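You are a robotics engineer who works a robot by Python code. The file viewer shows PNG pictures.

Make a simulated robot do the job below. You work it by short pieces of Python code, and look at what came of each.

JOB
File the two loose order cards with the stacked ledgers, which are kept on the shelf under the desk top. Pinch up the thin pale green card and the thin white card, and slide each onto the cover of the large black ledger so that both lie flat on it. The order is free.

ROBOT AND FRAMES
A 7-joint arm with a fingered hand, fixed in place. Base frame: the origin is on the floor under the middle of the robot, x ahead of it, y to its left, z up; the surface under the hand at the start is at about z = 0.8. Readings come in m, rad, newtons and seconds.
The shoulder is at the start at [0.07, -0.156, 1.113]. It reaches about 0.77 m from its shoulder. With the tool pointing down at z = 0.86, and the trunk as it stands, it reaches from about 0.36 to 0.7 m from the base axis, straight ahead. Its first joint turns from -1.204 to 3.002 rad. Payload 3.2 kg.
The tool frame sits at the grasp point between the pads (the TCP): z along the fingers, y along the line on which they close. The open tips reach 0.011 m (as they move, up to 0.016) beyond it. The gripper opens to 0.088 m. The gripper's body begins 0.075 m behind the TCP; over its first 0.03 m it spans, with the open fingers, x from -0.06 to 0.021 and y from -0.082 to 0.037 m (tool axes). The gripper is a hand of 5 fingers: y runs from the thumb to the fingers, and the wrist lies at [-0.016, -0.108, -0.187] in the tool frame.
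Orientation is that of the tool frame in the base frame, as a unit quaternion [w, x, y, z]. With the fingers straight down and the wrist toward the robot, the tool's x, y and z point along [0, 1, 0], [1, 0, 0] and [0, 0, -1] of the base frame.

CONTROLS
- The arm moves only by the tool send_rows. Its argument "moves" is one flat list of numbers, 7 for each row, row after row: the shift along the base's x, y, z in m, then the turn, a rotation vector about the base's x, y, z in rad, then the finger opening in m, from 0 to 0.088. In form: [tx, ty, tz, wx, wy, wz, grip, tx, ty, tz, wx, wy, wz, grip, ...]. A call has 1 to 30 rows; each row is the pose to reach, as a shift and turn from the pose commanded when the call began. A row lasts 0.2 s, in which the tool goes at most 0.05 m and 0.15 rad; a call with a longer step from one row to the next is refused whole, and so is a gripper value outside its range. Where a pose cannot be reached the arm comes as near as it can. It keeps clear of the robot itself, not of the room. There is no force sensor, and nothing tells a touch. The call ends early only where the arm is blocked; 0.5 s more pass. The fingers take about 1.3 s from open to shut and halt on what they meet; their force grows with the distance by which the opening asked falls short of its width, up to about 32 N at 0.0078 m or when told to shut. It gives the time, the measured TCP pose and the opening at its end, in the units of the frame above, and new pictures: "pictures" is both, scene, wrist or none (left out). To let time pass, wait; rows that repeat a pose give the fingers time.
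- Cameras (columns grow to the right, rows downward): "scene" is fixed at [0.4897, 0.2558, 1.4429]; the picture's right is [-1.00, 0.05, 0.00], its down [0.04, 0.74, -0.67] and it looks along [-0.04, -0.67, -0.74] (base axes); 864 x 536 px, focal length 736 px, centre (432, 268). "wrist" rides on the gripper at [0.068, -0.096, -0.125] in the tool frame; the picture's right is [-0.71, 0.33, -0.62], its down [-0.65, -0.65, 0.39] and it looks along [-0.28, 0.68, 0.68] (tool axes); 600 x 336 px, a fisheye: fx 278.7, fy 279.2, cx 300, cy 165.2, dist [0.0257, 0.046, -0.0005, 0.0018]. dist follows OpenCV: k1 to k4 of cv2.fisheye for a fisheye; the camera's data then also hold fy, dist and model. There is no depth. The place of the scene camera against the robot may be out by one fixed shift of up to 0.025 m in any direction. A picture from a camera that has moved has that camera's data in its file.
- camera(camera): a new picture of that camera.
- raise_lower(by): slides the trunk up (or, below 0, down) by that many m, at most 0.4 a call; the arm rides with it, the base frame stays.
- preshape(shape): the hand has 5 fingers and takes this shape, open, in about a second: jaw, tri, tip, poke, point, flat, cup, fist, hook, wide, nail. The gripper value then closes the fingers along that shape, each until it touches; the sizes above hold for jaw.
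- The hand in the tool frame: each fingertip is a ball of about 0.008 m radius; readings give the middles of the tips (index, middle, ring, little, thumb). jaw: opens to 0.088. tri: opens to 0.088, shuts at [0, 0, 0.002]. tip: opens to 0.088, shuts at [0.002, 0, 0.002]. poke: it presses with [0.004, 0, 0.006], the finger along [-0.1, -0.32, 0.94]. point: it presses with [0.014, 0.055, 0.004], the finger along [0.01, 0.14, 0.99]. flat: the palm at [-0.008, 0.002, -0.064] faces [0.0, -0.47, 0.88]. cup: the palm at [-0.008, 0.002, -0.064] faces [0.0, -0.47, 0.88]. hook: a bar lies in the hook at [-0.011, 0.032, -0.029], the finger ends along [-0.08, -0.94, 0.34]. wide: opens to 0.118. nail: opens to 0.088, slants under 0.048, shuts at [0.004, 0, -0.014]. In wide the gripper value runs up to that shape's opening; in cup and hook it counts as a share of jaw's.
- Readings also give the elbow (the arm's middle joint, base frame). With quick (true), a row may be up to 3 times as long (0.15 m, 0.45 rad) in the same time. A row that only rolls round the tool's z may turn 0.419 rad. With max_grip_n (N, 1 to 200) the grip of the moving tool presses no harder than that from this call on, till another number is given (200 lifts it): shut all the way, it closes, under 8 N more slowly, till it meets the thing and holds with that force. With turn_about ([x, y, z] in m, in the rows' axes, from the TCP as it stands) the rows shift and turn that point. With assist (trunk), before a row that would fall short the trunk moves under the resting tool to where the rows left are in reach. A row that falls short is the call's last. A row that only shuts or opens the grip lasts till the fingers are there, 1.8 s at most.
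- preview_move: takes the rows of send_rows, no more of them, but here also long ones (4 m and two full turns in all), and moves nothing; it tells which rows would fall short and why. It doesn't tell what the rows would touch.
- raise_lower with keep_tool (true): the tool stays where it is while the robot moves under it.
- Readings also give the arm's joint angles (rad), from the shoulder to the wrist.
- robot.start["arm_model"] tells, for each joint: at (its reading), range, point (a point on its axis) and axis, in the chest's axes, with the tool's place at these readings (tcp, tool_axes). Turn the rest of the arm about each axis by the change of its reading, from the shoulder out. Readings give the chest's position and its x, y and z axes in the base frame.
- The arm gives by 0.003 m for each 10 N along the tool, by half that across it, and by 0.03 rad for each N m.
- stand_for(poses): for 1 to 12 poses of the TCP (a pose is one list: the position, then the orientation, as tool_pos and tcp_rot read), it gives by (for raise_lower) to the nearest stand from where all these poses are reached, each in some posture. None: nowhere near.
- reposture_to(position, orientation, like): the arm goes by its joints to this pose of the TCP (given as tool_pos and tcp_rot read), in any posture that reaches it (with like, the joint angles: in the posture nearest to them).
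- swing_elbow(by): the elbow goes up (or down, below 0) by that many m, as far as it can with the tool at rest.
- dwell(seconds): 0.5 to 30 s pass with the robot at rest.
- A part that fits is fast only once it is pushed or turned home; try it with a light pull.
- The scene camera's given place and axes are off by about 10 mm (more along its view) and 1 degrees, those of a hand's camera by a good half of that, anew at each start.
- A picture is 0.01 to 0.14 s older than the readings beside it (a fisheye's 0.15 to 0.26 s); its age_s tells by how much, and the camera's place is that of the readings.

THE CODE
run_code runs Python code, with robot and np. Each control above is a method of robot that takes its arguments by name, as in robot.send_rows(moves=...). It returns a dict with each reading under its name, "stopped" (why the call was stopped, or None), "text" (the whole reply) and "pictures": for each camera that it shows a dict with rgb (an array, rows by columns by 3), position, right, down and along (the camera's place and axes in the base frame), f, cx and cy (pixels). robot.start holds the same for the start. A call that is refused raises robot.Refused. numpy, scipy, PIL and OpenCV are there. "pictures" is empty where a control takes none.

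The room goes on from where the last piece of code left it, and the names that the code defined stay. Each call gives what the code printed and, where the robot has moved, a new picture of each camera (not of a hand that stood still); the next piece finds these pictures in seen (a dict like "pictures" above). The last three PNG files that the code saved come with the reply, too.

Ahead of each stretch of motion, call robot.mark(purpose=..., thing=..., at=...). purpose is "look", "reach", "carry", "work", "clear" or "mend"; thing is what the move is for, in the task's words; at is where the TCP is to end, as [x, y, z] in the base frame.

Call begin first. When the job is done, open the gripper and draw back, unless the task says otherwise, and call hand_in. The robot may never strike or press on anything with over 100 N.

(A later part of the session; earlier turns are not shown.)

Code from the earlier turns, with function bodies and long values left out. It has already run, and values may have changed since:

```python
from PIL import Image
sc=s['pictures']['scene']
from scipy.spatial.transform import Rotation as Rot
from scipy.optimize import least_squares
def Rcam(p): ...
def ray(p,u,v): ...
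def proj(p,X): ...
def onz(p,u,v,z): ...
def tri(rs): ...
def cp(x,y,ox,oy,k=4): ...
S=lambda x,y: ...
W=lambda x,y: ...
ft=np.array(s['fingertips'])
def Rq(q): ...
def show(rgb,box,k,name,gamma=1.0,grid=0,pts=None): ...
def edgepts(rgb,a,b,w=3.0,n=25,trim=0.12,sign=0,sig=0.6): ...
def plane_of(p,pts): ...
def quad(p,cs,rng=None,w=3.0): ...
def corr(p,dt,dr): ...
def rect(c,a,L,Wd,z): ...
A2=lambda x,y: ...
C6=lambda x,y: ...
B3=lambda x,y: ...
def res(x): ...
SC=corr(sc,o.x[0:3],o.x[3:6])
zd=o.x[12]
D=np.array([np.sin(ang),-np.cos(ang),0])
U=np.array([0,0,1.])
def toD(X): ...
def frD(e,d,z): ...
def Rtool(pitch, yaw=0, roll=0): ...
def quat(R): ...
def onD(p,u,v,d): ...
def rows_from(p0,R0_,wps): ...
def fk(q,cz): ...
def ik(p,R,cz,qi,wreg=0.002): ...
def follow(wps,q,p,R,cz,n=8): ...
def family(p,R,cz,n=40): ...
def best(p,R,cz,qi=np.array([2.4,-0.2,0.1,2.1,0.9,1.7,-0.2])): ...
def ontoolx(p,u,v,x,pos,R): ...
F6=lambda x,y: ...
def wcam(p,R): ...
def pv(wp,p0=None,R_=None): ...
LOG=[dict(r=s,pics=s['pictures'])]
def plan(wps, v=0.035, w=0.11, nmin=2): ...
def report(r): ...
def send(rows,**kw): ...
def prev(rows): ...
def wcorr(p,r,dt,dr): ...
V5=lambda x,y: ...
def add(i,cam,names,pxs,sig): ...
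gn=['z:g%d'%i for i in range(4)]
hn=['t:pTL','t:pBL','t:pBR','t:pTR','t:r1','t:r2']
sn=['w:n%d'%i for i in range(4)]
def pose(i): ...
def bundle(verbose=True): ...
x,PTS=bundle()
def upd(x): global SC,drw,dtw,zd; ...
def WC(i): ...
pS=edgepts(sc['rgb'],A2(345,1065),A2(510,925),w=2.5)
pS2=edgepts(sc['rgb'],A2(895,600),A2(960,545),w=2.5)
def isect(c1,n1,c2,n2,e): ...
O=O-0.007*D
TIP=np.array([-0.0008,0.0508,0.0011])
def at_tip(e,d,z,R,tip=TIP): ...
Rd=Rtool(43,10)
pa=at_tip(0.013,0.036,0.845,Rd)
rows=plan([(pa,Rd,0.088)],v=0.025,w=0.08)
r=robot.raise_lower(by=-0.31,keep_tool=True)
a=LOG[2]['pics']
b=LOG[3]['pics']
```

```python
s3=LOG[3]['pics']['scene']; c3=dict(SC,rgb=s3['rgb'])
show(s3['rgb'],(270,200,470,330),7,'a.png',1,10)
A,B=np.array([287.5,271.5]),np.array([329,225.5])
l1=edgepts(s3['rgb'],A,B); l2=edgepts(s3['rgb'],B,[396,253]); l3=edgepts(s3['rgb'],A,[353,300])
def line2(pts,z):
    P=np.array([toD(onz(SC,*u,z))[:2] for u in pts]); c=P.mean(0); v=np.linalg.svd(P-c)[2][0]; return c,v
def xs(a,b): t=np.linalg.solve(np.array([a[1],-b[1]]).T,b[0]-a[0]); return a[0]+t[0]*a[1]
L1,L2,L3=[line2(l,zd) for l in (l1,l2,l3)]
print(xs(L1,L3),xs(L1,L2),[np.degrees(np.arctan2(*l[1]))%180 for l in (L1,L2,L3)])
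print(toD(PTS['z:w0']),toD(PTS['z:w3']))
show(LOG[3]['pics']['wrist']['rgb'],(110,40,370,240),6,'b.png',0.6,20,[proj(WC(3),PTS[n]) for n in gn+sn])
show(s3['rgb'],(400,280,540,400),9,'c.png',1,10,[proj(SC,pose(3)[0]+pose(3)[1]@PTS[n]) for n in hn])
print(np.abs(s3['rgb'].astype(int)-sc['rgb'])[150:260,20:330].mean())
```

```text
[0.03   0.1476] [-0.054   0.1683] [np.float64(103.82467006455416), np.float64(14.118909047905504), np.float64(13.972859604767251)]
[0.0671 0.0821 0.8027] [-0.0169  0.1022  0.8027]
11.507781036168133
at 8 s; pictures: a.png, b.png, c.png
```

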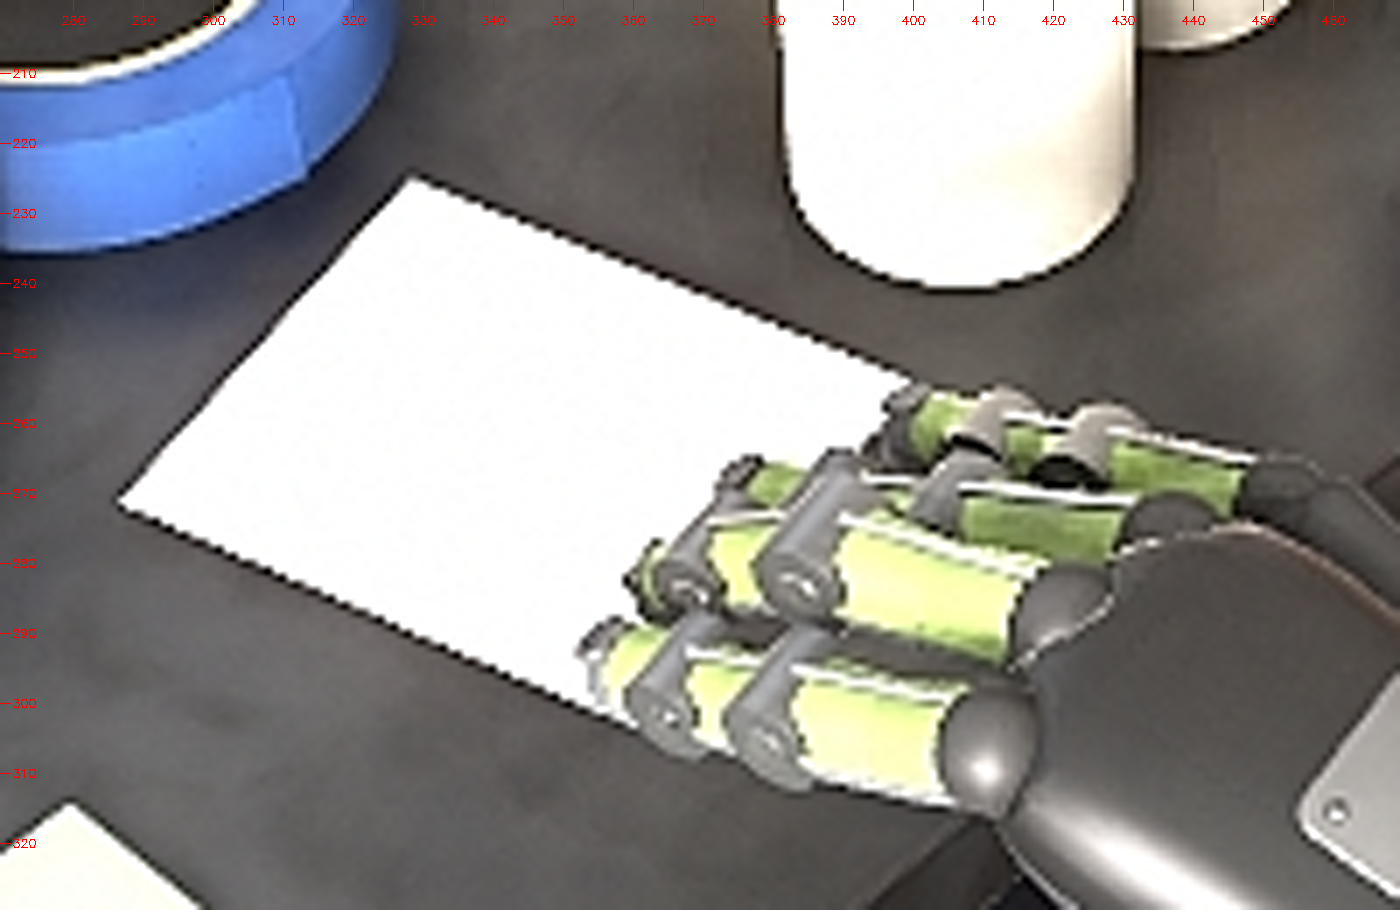

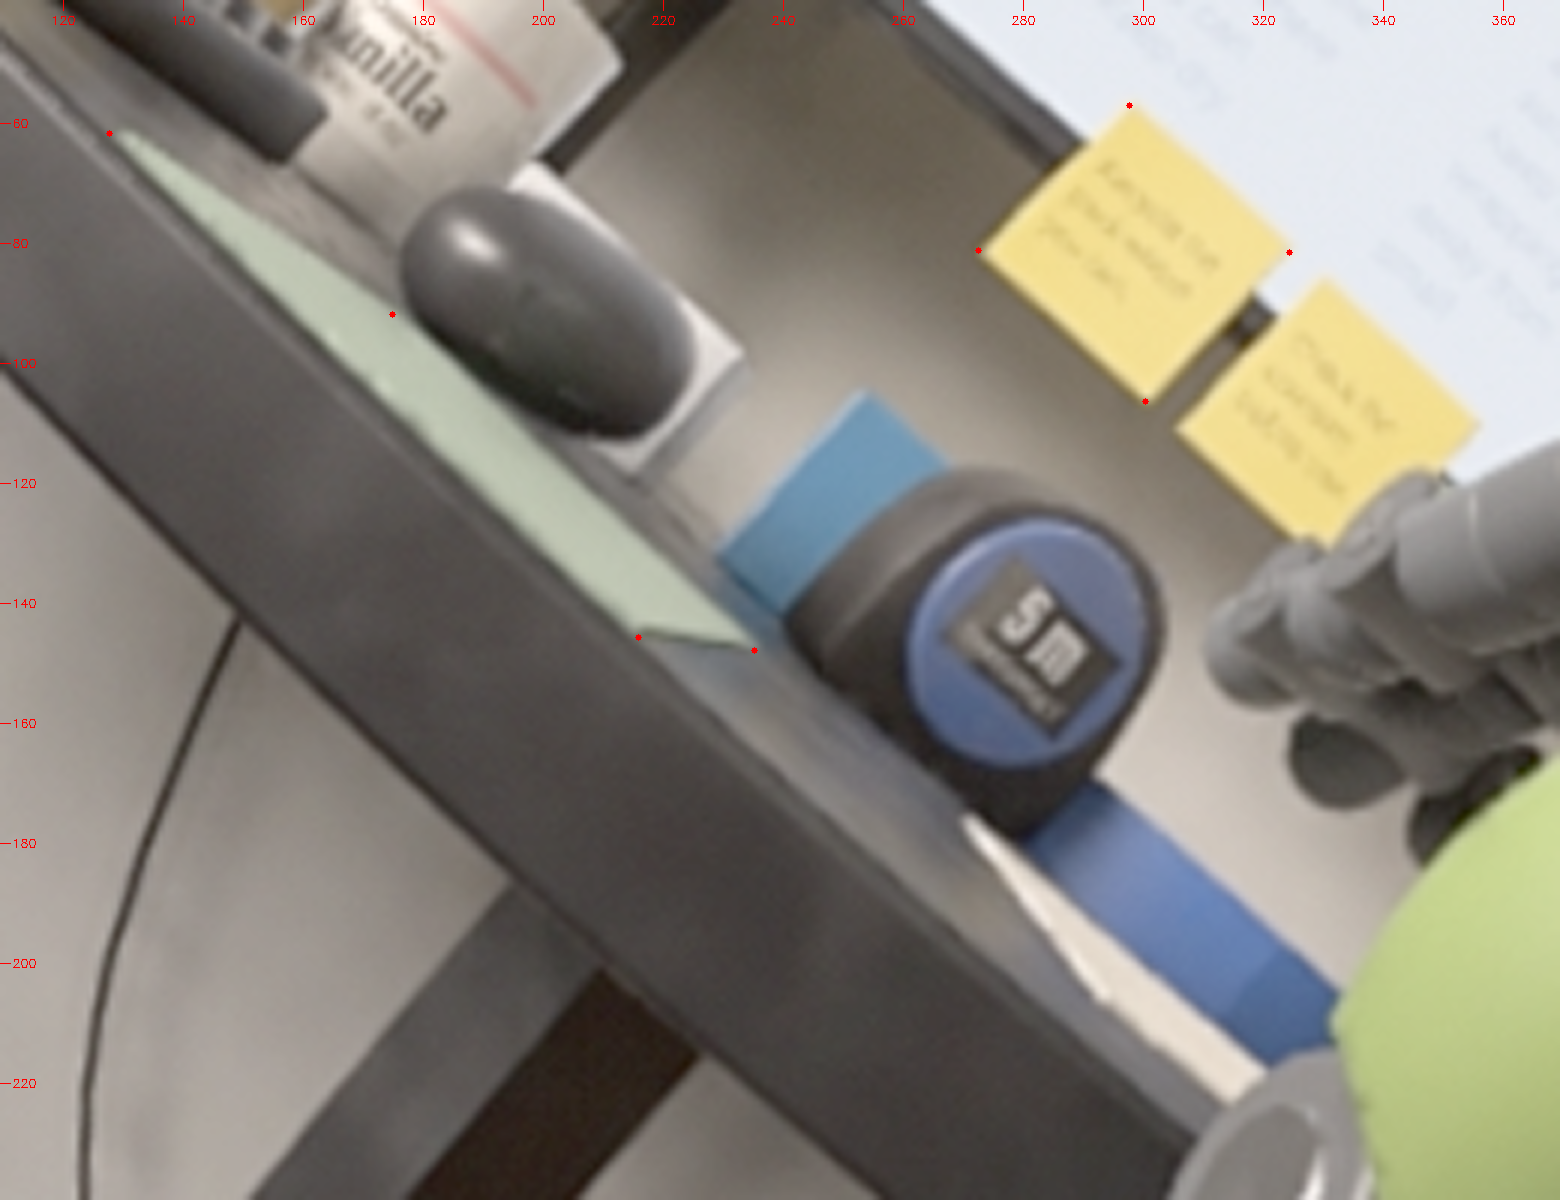

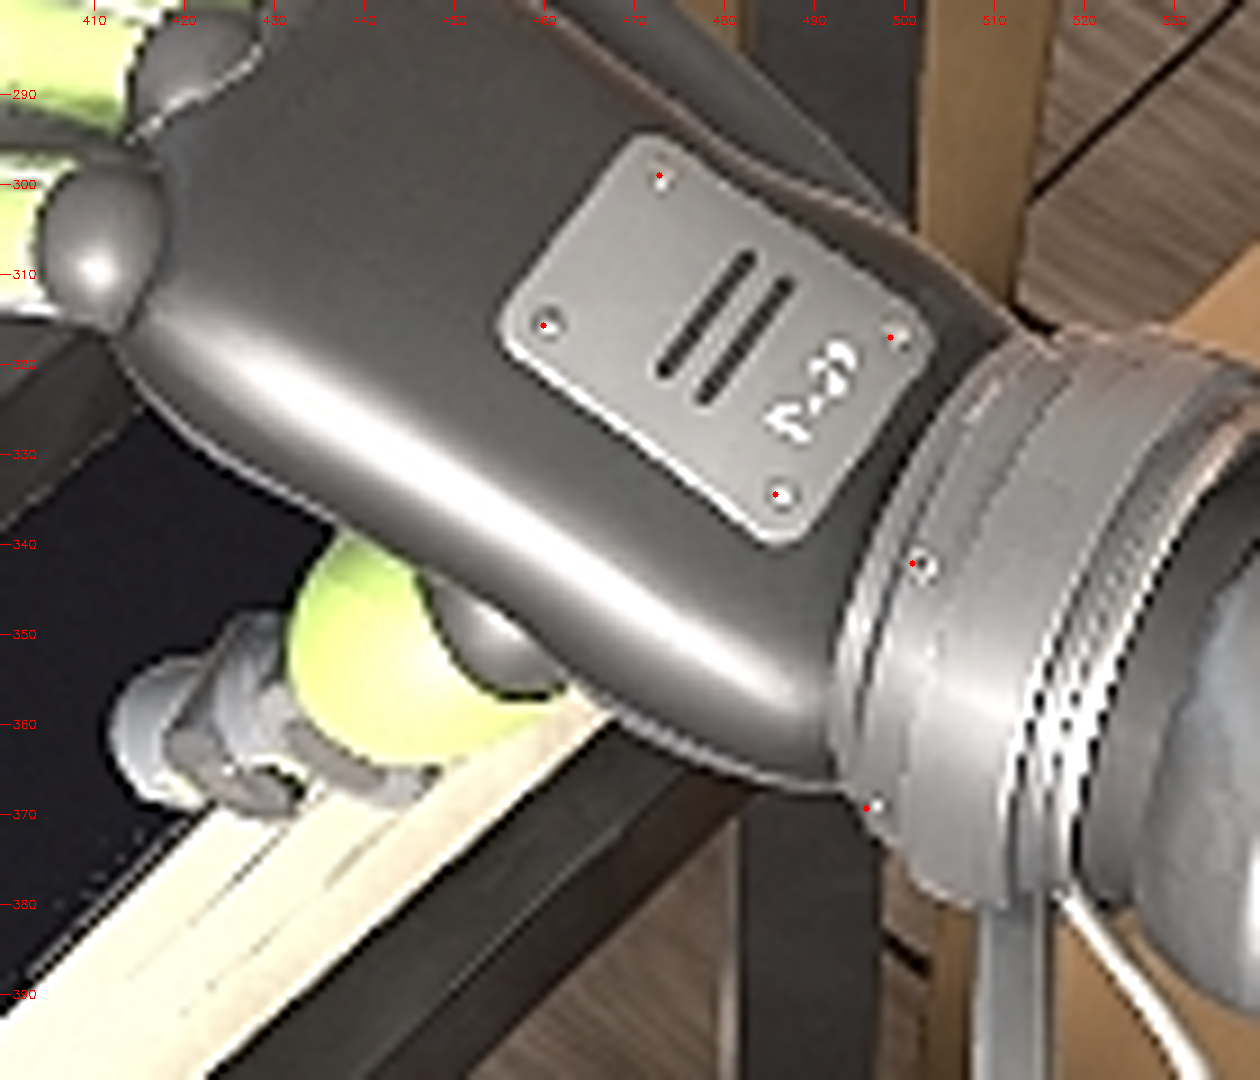

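```python
Z6=lambda x,y:cp(x,y,110,40,6)
add(3,'scene',hn,[cp(*u,400,280,9) for u in [(661,178),(547,324),(780,494),(897,336),(921,564),(873,806)]],0.5)
add(3,'wrist',sn,[Z6(*u) for u in [(1135,102),(1291,251),(1147,402),(979,251)]],0.5)
w3=LOG[3]['pics']['wrist']
add(3,'wrist',['z:g0','z:g2','z:g3'],[Z6(*u) for u in [(112,128),(757,646),(640,630)]],0.8)
add(0,'scene',['w:m0','w:m1','w:m3'],[cp(*u,20,20,4) for u in [(388,153),(613,50),(465,380)]],0.6)
add(3,'wrist',['w:m0','w:m1','w:m3'],[Z6(*u) for u in [(1326,277),(1482,425),(1175,428)]],0.5)
add(3,'scene',['z:v0','z:v3'],[cp(*u,270,200,7) for u in [(116,502),(411,176)]],0.5)
add(3,'wrist',['z:v0'],[Z6(960,813)],1.0)
x,PTS=bundle(); upd(x)
for n in gn+['z:v0','z:v3']: print(n,toD(PTS[n]))
T7=lambda x,y:cp(x,y,270,200,7)
P=np.array([toD(onz(SC,*T7(*u),zd))[:2] for u in [(790,200),(830,255),(890,282),(955,290),(1030,277),(1090,245),(1133,185)]])
oc=least_squares(lambda c:np.linalg.norm(P-c[:2],axis=1)-c[2],[-0.12,0.1,0.03]); print('candle',oc.x)
print('tape',[toD(onz(SC,*T7(*u),zd))[:2] for u in [(60,253),(200,228),(310,178)]])
pS=np.vstack([pS,pS2]); n3=plane_of(WC(3),edgepts(w3['rgb'],Z6(0,368),Z6(500,872),w=3))
for e in (0,0.12): print(isect(SC,plane_of(SC,pS),WC(3),n3,e))
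```

```text
x [ 0.0051  0.0055 -0.0046  0.0093  0.0172  0.0005  0.0014 -0.0049 -0.0005 -0.0036 -0.0008  0.003   0.8042] 
sd [0.0032 0.0045 0.0044 0.0033 0.0037 0.0047 0.0027 0.0021 0.0025 0.0034 0.0034 0.0046 0.0023]
rms 0.3189813391045502 pose d [[-0.0001 -0.0002 -0.0001 -0.0005 -0.0002  0.0002]
 [ 0.0003  0.0002  0.0001  0.0003 -0.0007 -0.0009]
 [-0.0001 -0.     -0.     -0.      0.0006  0.0007]]
z:g0 [0.1624 0.0037 0.8042]
z:g1 [0.1625 0.1044 0.8042]
z:g2 [0.0771 0.1044 0.8042]
z:g3 [0.0768 0.004  0.8042]
z:v0 [0.0313 0.147  0.8042]
z:v3 [-0.0531  0.1675  0.8042]
candle [-0.12    0.1002  0.0307]
tape [array([0.0004, 0.1976]), array([-0.0199,  0.1846]), array([-0.0409,  0.1799])]
[0.     0.0001 0.7763]
[0.12   0.     0.7765]
at 8 s; pictures: none, as the robot has not moved
```

```python
def hand_pts(g):
    # rough sphere model of the thumb and palm in the tool frame
    f=g/0.088
    ch=[(np.array([0,-0.009-0.043*f,0.002]),0.0095),(np.array([0,-0.019-0.033*f,-0.018]),0.011),(np.array([0,-0.030-0.015*f,-0.047]),0.013),(np.array([0,-0.032,-0.07]),0.02),(np.array([0,-0.03,-0.087]),0.02)]
    out=[]
    for (a,ra),(b,rb) in zip(ch[:-1],ch[1:]):
        for t in np.linspace(0,1,4): out.append((a+(b-a)*t,ra+(rb-ra)*t))
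    out+=[(np.array([-0.008,0.011,-0.080]),0.018),(np.array([0.068,-0.096,-0.125]),0.03)]
    return out
BOX={'desk':([-0.34,0,0.776],[1.0,0.6,0.803]),'legL':([0.036,0.0,0],[0.078,0.045,0.776]),'legR':([-0.30,0.0,0],[-0.255,0.045,0.776])}
def clear(rows,boxes=None):
    boxes=boxes or BOX; res={}
    for k,(p,R,g) in enumerate(rows):
        for c,rad in hand_pts(g):
            X=toD(p+R@c)
            for n,(lo,hi) in boxes.items():
                dd=np.linalg.norm(np.maximum(0,np.maximum(np.array(lo)-X,X-np.array(hi))))-rad
                if dd<res.get(n,(9,))[0]: res[n]=(round(float(dd),4),k,c.round(3).tolist())
    return res
Ra=Rtool(43,13.7)
rows=plan([(at_tip(-0.008,0.056,0.824,Rtool(43,12)),Rtool(43,12),0.088),(at_tip(-0.0204,0.075,0.8175,Ra),Ra,0.088),(at_tip(-0.0204,0.0757,0.8115,Ra),Ra,0.088)],v=0.014)
print(len(rows),clear(rows),prev(rows))
for p,R,g in rows: print(toD(p+R@TIP))
```

```text
6 {'desk': (0.0055, 4, [0.0, -0.05, -0.028]), 'legL': (0.0393, 0, [0.0, -0.052, 0.002]), 'legR': (0.1931, 5, [0.0, -0.032, -0.07])} every row is in reach
[0.008  0.0401 0.8388]
[0.0014 0.0463 0.8315]
[-0.0062  0.0541  0.8252]
[-0.0146  0.0647  0.8215]
[-0.0201  0.0742  0.8186]
[-0.0204  0.0757  0.8115]
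at 8 s; pictures: scene, wrist
```

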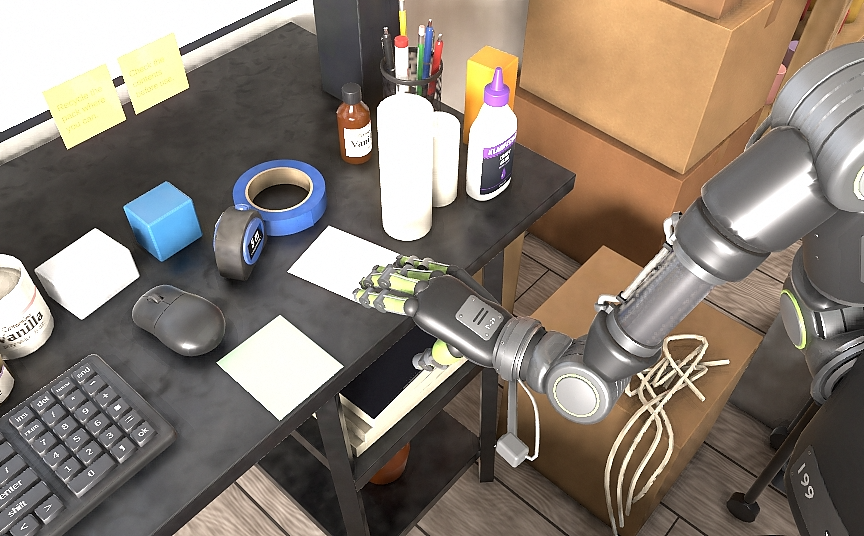

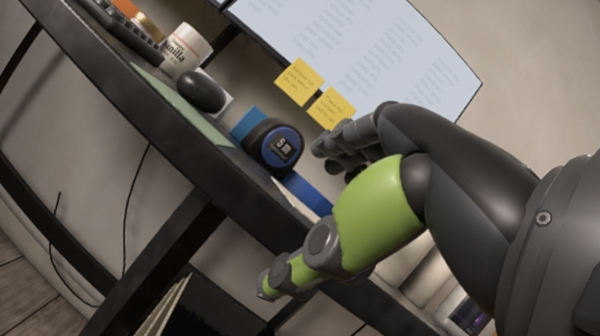

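```python
Ra=Rtool(41,13.7)
pc=at_tip(-0.015,0.0723,0.8112,Ra)
rows=plan([(at_tip(-0.004,0.054,0.824,Rtool(42,12)),Rtool(42,12),0.088),(at_tip(-0.015,0.071,0.8175,Ra),Ra,0.088),(pc,Ra,0.088)],v=0.013)
print(len(rows),clear(rows))
robot.mark(purpose='reach',thing='thin white card',at=[float(v) for v in pc])
r=send(rows)
```

```text
6 {'desk': (0.0092, 4, [0.0, -0.05, -0.028]), 'legL': (0.0383, 0, [0.0, -0.052, 0.002]), 'legR': (0.1985, 5, [0.0, -0.032, -0.07])}
t 9.6 stopped None tcp(desk) [-0.0211  0.0386  0.774 ] err [ 0.0013 -0.0003  0.0004] rot err [-0.0029 -0.0004 -0.004 ] grip 0.0881
 q [2.656, -0.021, -0.061, 2.388, 0.529, 1.246, -0.094] elbow [0.2111, -0.1525, 1.0975] chest [0.0004, -0.0013, 0.8917]
 tips tool [[0.0084, 0.0494, -0.0011], [-0.0099, 0.0521, 0.0033], [-0.0281, 0.0511, -0.001], [-0.0454, 0.0467, -0.0196], [-0.0006, -0.0518, 0.0019]]
 tips desk [[-0.0055, 0.0672, 0.8121], [-0.0221, 0.0765, 0.8113], [-0.0407, 0.0769, 0.8133], [-0.0615, 0.0644, 0.8222], [-0.0292, 0.0072, 0.7336]]
at 10 s; pictures: scene, wrist
```

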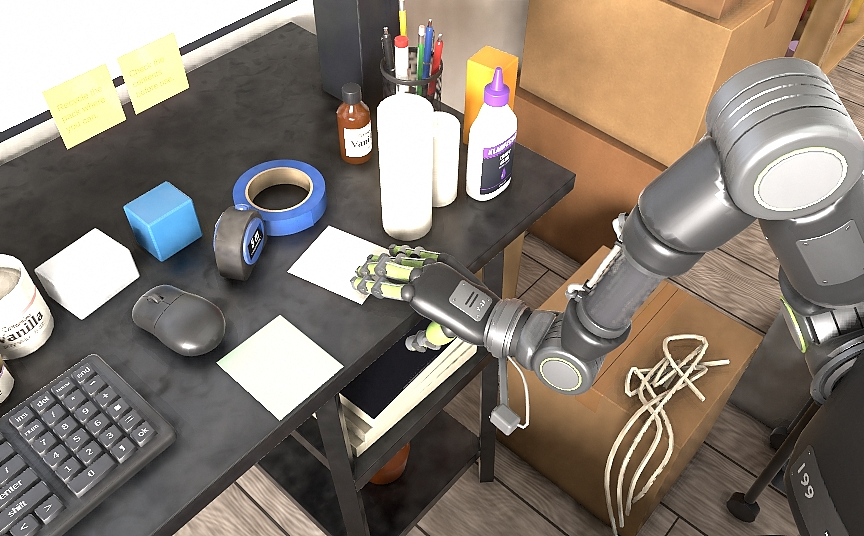

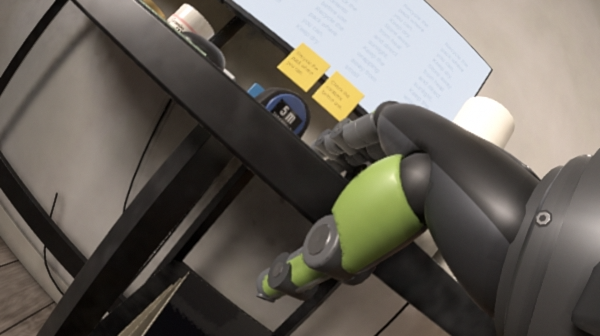

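```python
pc=at_tip(-0.015,0.0723,0.8087,Ra)
robot.mark(purpose='reach',thing='thin white card',at=[float(v) for v in pc])
r=send([(pc,Ra,0.088)])
show(r['pictures']['scene']['rgb'],(270,200,470,330),7,'a.png',1,10)
```

```text
t 10.1 stopped None tcp(desk) [-0.0221  0.0389  0.7714] err [0.0002 0.     0.0003] rot err [-0.0029 -0.0004 -0.004 ] grip 0.0881
 q [2.644, -0.021, -0.059, 2.386, 0.529, 1.257, -0.091] elbow [0.2168, -0.1518, 1.0985] chest [0.0003, -0.0013, 0.8917]
 tips tool [[0.0084, 0.0494, -0.0011], [-0.0099, 0.0521, 0.0033], [-0.0281, 0.0511, -0.001], [-0.0454, 0.0467, -0.0196], [-0.0006, -0.0518, 0.0019]]
 tips desk [[-0.0066, 0.0676, 0.8095], [-0.0232, 0.0768, 0.8087], [-0.0418, 0.0772, 0.8107], [-0.0626, 0.0648, 0.8196], [-0.0303, 0.0075, 0.731]]
at 10 s; pictures: scene, wrist, a.png
```

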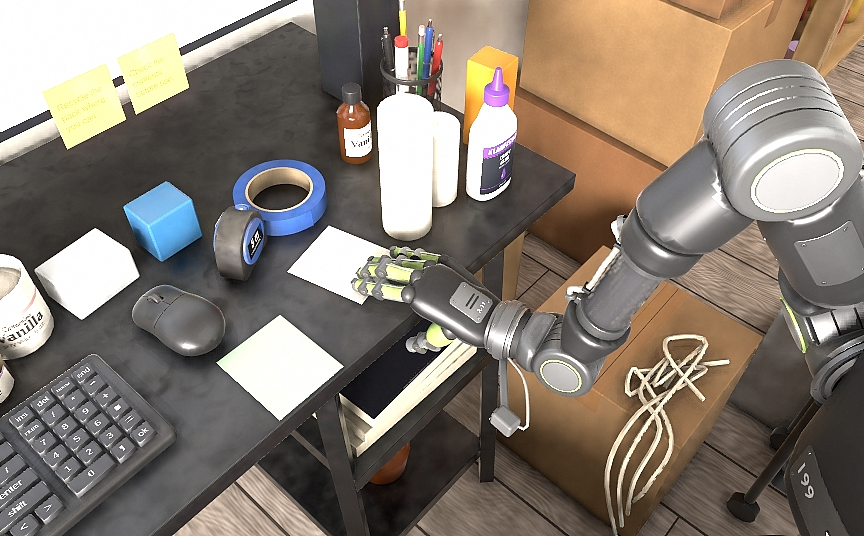

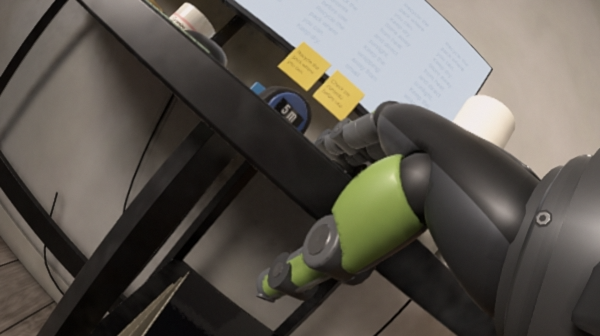

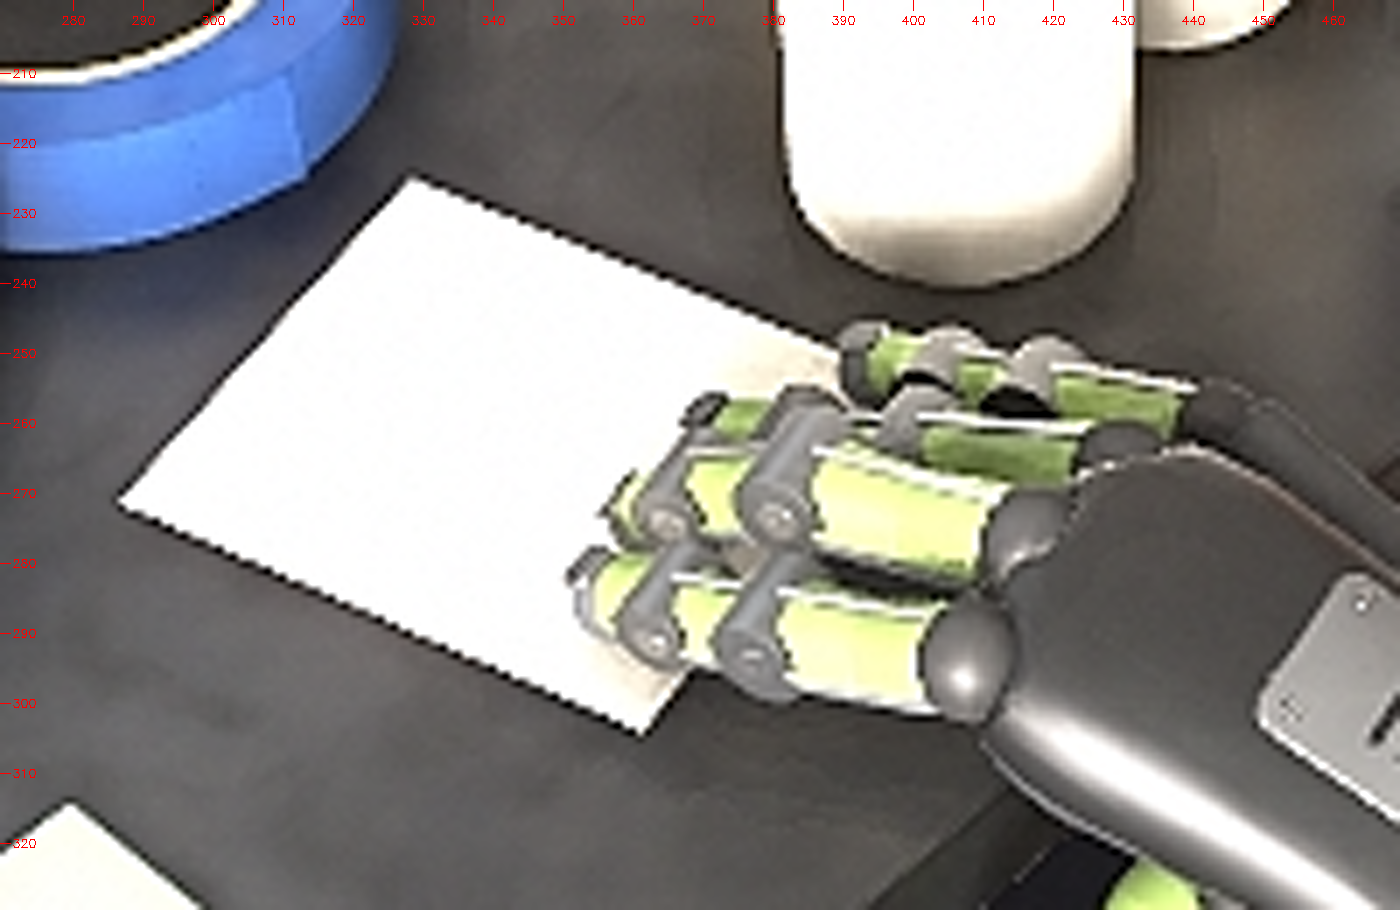

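```python
p,R=pose(3); tp=p+ft@R.T
show(w3['rgb'],(295,120,375,200),14,'a.png',0.6,10,[proj(WC(3),v) for v in tp])
print([np.linalg.norm(v-WC(3)['position']) for v in tp])
i=len(LOG)-1; p,R=pose(i); tp=p+ft@R.T
print(toD(WC(i)['position']))
show(LOG[i]['pics']['wrist']['rgb'],(230,70,380,220),9,'b.png',0.45,10,[proj(WC(i),v) for v in tp]+[proj(WC(i),frD(e,0,z)) for e in np.arange(-0.04,0.1,0.02) for z in (0.8,0.7764)])
```

```text
[np.float64(0.20400850664492698), np.float64(0.214651786827605), np.float64(0.21872175770277316), np.float64(0.21405473138782044), np.float64(0.15359653822386266)]
[ 0.0081 -0.1336  0.779 ]
at 10 s; pictures: a.png, b.png
```

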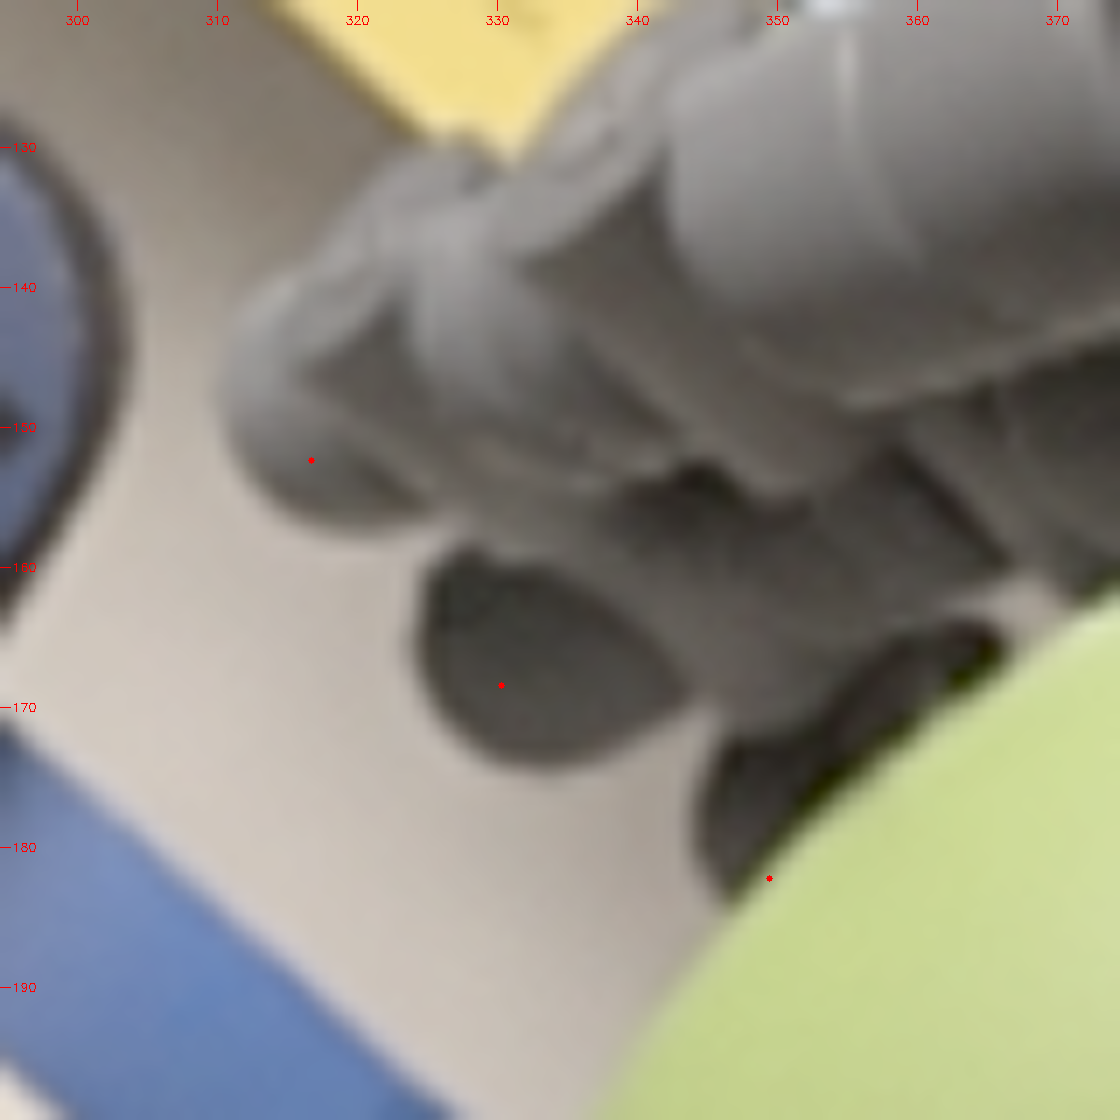

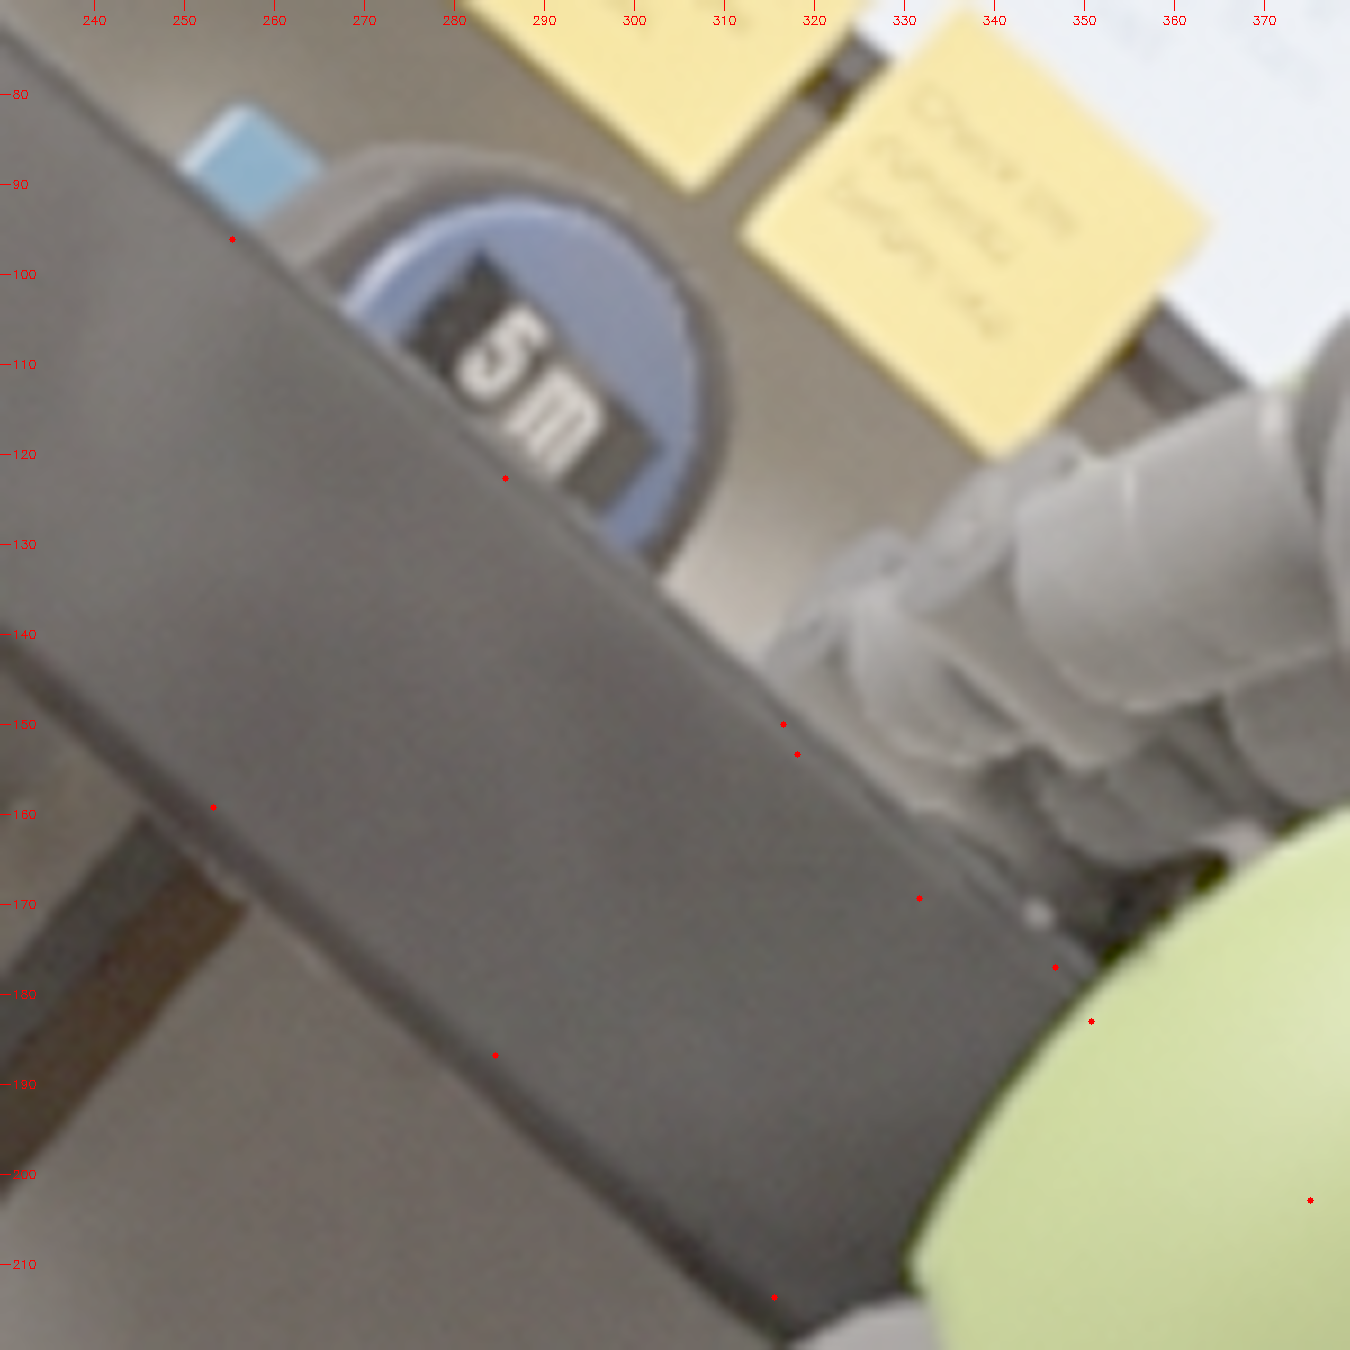

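```python
pc=at_tip(-0.015,0.0723,0.8052,Ra)
robot.mark(purpose='reach',thing='thin white card',at=[float(v) for v in pc])
r=send([(pc,Ra,0.088)])
```

```text
t 10.6 stopped None tcp(desk) [-0.0208  0.0393  0.7695] err [0.0015 0.0004 0.0019] rot err [-0.0082  0.0019 -0.0025] grip 0.0882
 q [2.628, -0.021, -0.058, 2.381, 0.531, 1.269, -0.086] elbow [0.216, -0.1536, 1.0947] chest [-0.0, -0.0012, 0.8917]
 tips tool [[0.0084, 0.0494, -0.0011], [-0.0101, 0.0529, 0.0031], [-0.0281, 0.0511, -0.001], [-0.0454, 0.0467, -0.0196], [-0.0006, -0.0518, 0.0019]]
 tips desk [[-0.0053, 0.0677, 0.8078], [-0.022, 0.0774, 0.8077], [-0.0405, 0.0774, 0.809], [-0.0613, 0.0649, 0.8177], [-0.0289, 0.0081, 0.7289]]
at 11 s; pictures: scene, wrist
```

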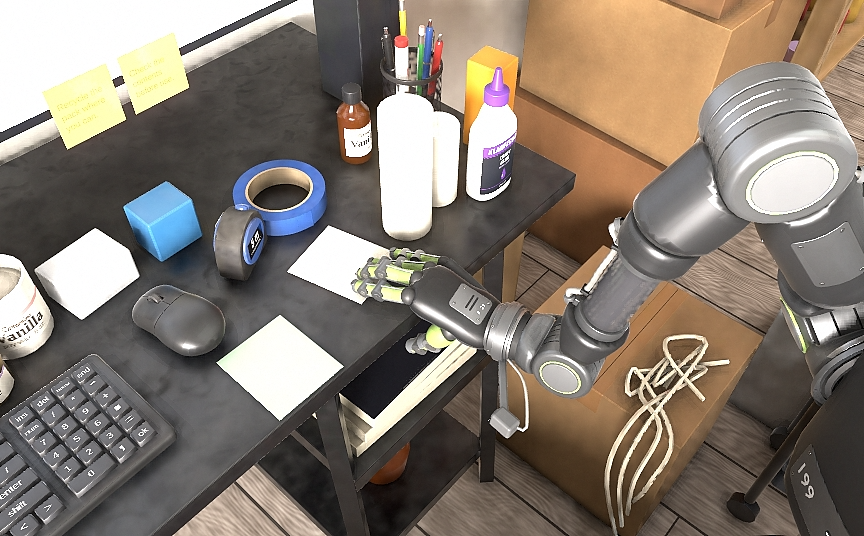

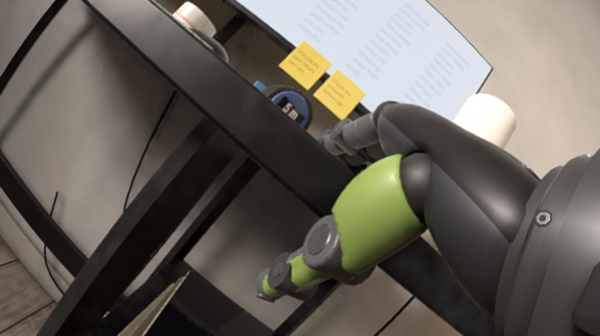

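```python
def Rt(pitch,yaw=0,bank=0):
    # bank: degrees about the level forward direction, index side down when positive
    fw=Rot.from_rotvec(U*np.radians(yaw)).as_matrix()@D
    Rb=Rot.from_rotvec(fw*np.radians(-bank)).as_matrix()
    return Rb@Rtool(pitch,yaw)
print((Rt(41,0,2)@ft[0]-Rt(41,0,2)@ft[1])[2],(Rt(41,0,0)@ft[0]-Rt(41,0,0)@ft[1])[2])
R1=Rt(41,13.0,2); R2=Rt(41,0,2)
pe=at_tip(0.003,0.018,0.805,R2)
rows=plan([(at_tip(-0.0145,0.070,0.805,R1),R1,0.088),(pe,R2,0.088)],v=0.011,w=0.05)
print(len(rows),clear(rows),prev(rows))
robot.mark(purpose='work',thing='thin white card',at=[float(v) for v in pe])
r=send(rows)
show(r['pictures']['scene']['rgb'],(270,220,470,380),7,'a.png',1,10)
```

```text
0.00020976591763857688 0.0008489438609567412
7 {'desk': (0.0107, 0, [-0.008, 0.011, -0.08]), 'legL': (0.0473, 4, [0.0, -0.052, 0.002]), 'legR': (0.1995, 0, [0.0, -0.032, -0.07])} every row is in reach
t 12.4 stopped None tcp(desk) [ 0.002  -0.0177  0.7684] err [-0.0005 -0.0016  0.001 ] rot err [-0.0071  0.0018 -0.0019] grip 0.0868
 q [2.604, -0.113, 0.291, 2.299, 1.117, 1.422, -0.325] elbow [0.2186, -0.1188, 1.0881] chest [-0.0001, -0.0009, 0.8917]
 tips tool [[0.0084, 0.0494, -0.0011], [-0.0094, 0.0519, 0.0029], [-0.0281, 0.0511, -0.001], [-0.0454, 0.0467, -0.0196], [-0.0007, -0.0536, 0.0026]]
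 tips desk [[0.0116, 0.0136, 0.8063], [-0.0062, 0.0182, 0.8062], [-0.0248, 0.0147, 0.8088], [-0.0418, -0.0023, 0.8181], [-0.0, -0.0506, 0.7261]]
at 12 s; pictures: scene, wrist, a.png
```

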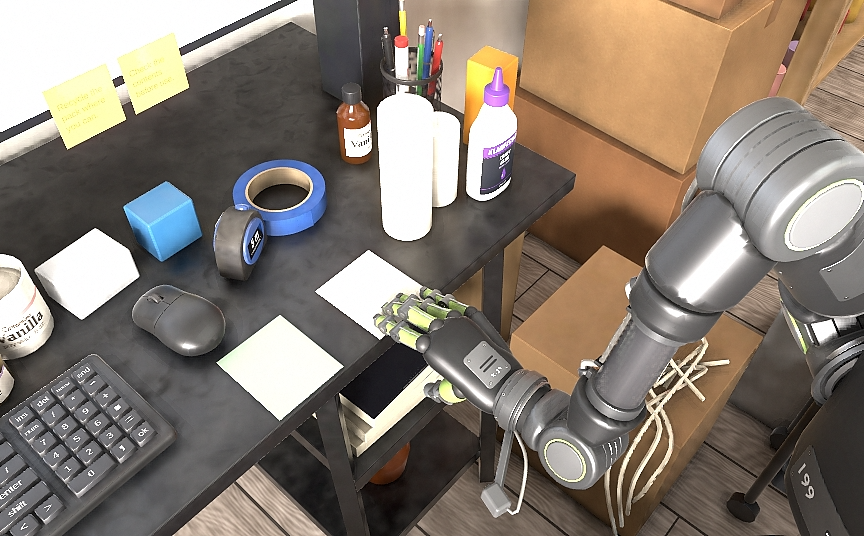

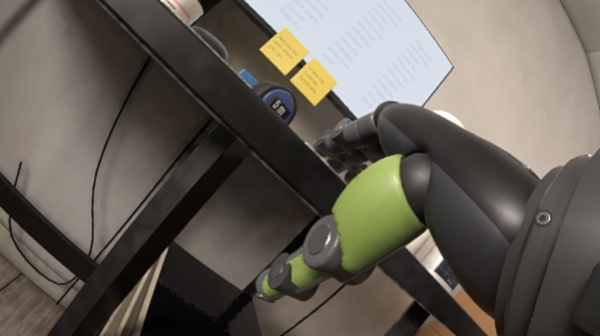

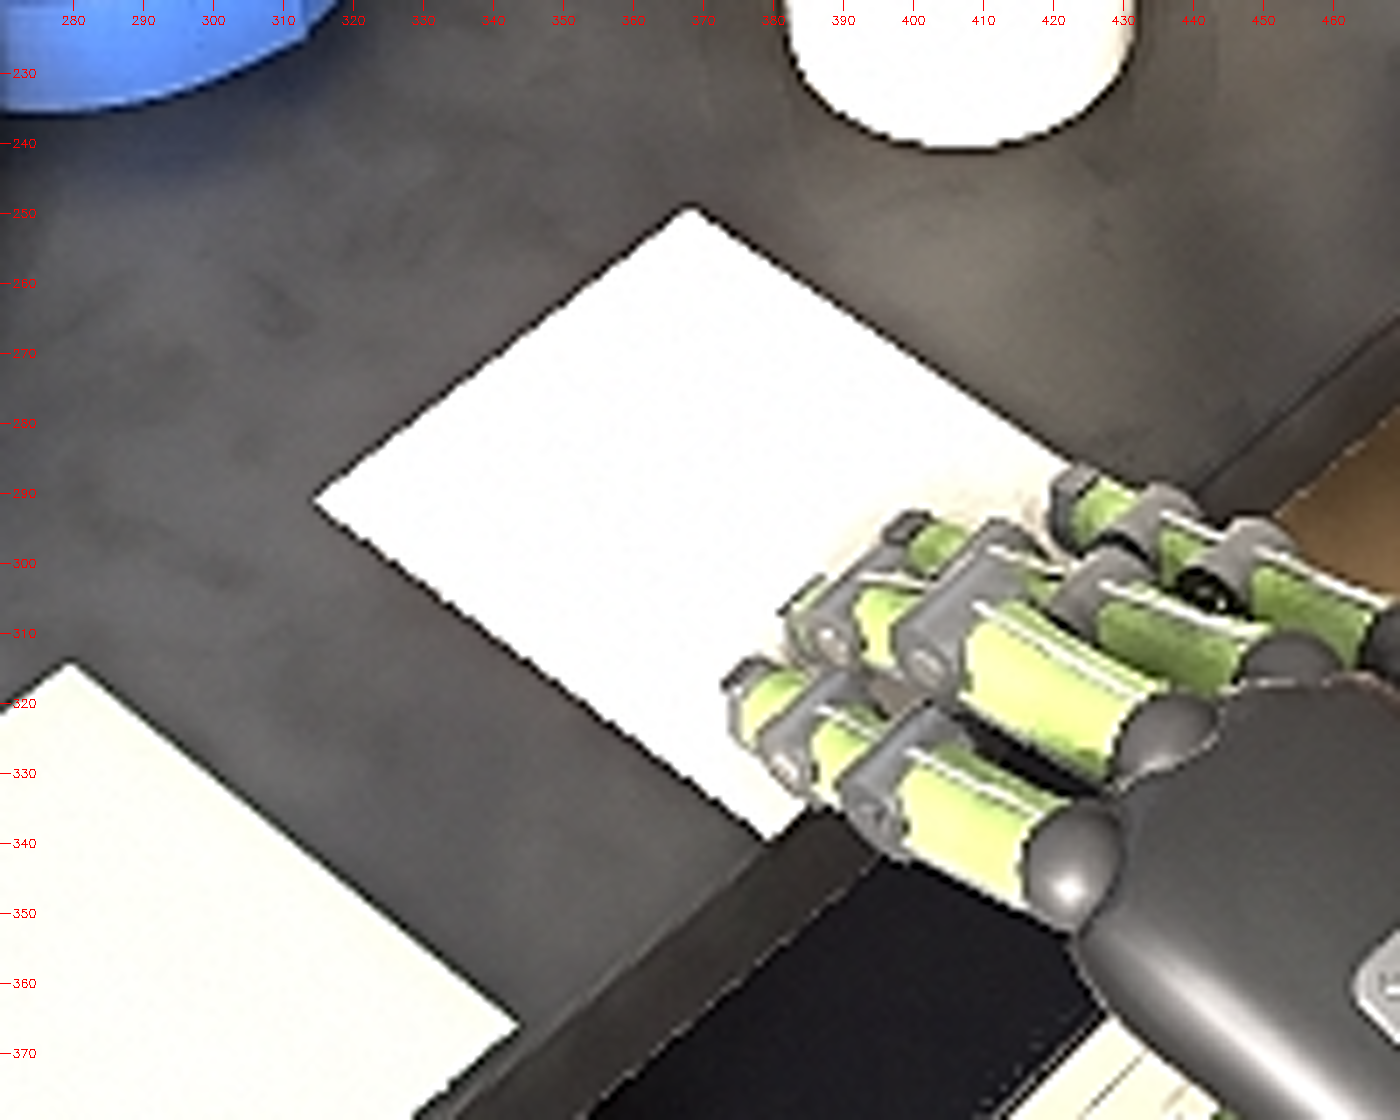

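```python
def card3(rgb,farL,farR,nearL,z,fr=0.7):
    # pose of a card from its far edge and its left side (scene pixels); returns centre, yaw, corners
    l1=line2(edgepts(rgb,farL,farR),z); l3=line2(edgepts(rgb,farL,np.array(farL)+fr*(np.array(nearL)-np.array(farL))),z)
    c0=xs(l1,l3); u=l3[1]*np.sign(l3[1][1]); v=l1[1]*np.sign(l1[1][0])
    yaw=(np.arctan2(u[0],u[1])+np.arctan2(-v[1],v[0]))/2; u=np.array([np.sin(yaw),np.cos(yaw)]); v=np.array([np.cos(yaw),-np.sin(yaw)])
    c=c0-0.05025*u-0.04275*v
    return c,np.degrees(yaw),np.array([c+a*0.05025*u+b*0.04275*v for a,b in ((1,1),(1,-1),(-1,-1),(-1,1))])
T7=lambda x,y:cp(x,y,270,220,7)
print(card3(seen['scene']['rgb'],T7(313,500),T7(691,205),T7(768,840),zd))
print([toD(onz(SC,*T7(*u),zd)) for u in [(768,840),(691,205)]])
```

```text
(array([-0.0144,  0.0519]), np.float64(1.0378772345325227), array([[ 0.0293,  0.1013],
       [-0.0562,  0.1029],
       [-0.058 ,  0.0024],
       [ 0.0275,  0.0009]]))
[array([0.0278, 0.0007, 0.8042]), array([-0.0577,  0.1032,  0.8042])]
at 12 s; pictures: none, as the robot has not moved
```

```python
Rs=Rt(41,0,2)
def tiprow(e,d,z,R,g=0.088): return (at_tip(e,d,z,R),R,g)
rows=[tiprow(0.003,0.018,0.811,Rs),tiprow(0.000,0.030,0.816,Rs),tiprow(-0.006,0.050,0.816,Rs),tiprow(-0.009,0.061,0.812,Rs),tiprow(-0.009,0.061,0.807,Rs),tiprow(-0.009,0.061,0.805,Rs)]
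robot.mark(purpose='reach',thing='thin white card',at=[float(v) for v in rows[-1][0]])
print(clear(rows)); r=send(rows)
rows=plan([tiprow(0.004,0.025,0.805,Rs)],v=0.010)
robot.mark(purpose='work',thing='thin white card',at=[float(v) for v in rows[-1][0]])
r=send(rows)
show(r['pictures']['scene']['rgb'],(300,240,500,400),7,'a.png',1,10)
```

```text
{'desk': (0.0186, 5, [-0.008, 0.011, -0.08]), 'legL': (0.0375, 2, [0.0, -0.052, 0.002]), 'legR': (0.2287, 5, [-0.008, 0.011, -0.08])}
t 14.0 stopped None tcp(desk) [-0.0082  0.0255  0.7687] err [ 0.0013 -0.0013  0.0013] rot err [-0.0061  0.0042 -0.0008] grip 0.088
 q [2.578, -0.07, 0.145, 2.248, 0.984, 1.335, -0.314] elbow [0.2267, -0.1318, 1.0908] chest [-0.0001, -0.001, 0.8917]
 tips tool [[0.0093, 0.0497, -0.0022], [-0.0099, 0.0529, 0.0033], [-0.0281, 0.0511, -0.001], [-0.0454, 0.0467, -0.0196], [-0.0007, -0.0536, 0.0026]]
 tips desk [[0.0022, 0.0563, 0.8075], [-0.017, 0.0625, 0.807], [-0.0351, 0.058, 0.809], [-0.0521, 0.041, 0.8183], [-0.0102, -0.0074, 0.7264]]
t 15.5 stopped None tcp(desk) [ 0.0039 -0.0092  0.7693] err [ 0.0004 -0.      0.0019] rot err [-0.0027  0.0007 -0.0004] grip 0.0877
 q [2.599, -0.103, 0.271, 2.283, 1.096, 1.408, -0.332] elbow [0.2177, -0.1226, 1.089] chest [-0.0001, -0.001, 0.8917]
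 tips tool [[0.009, 0.0499, -0.0011], [-0.0088, 0.0522, 0.0033], [-0.0281, 0.0511, -0.001], [-0.0454, 0.0467, -0.0196], [-0.0007, -0.0536, 0.0026]]
 tips desk [[0.0142, 0.0226, 0.8074], [-0.0036, 0.0275, 0.8069], [-0.0228, 0.0235, 0.8095], [-0.0398, 0.0065, 0.819], [0.0018, -0.0423, 0.7271]]
at 16 s; pictures: scene, wrist, a.png
```

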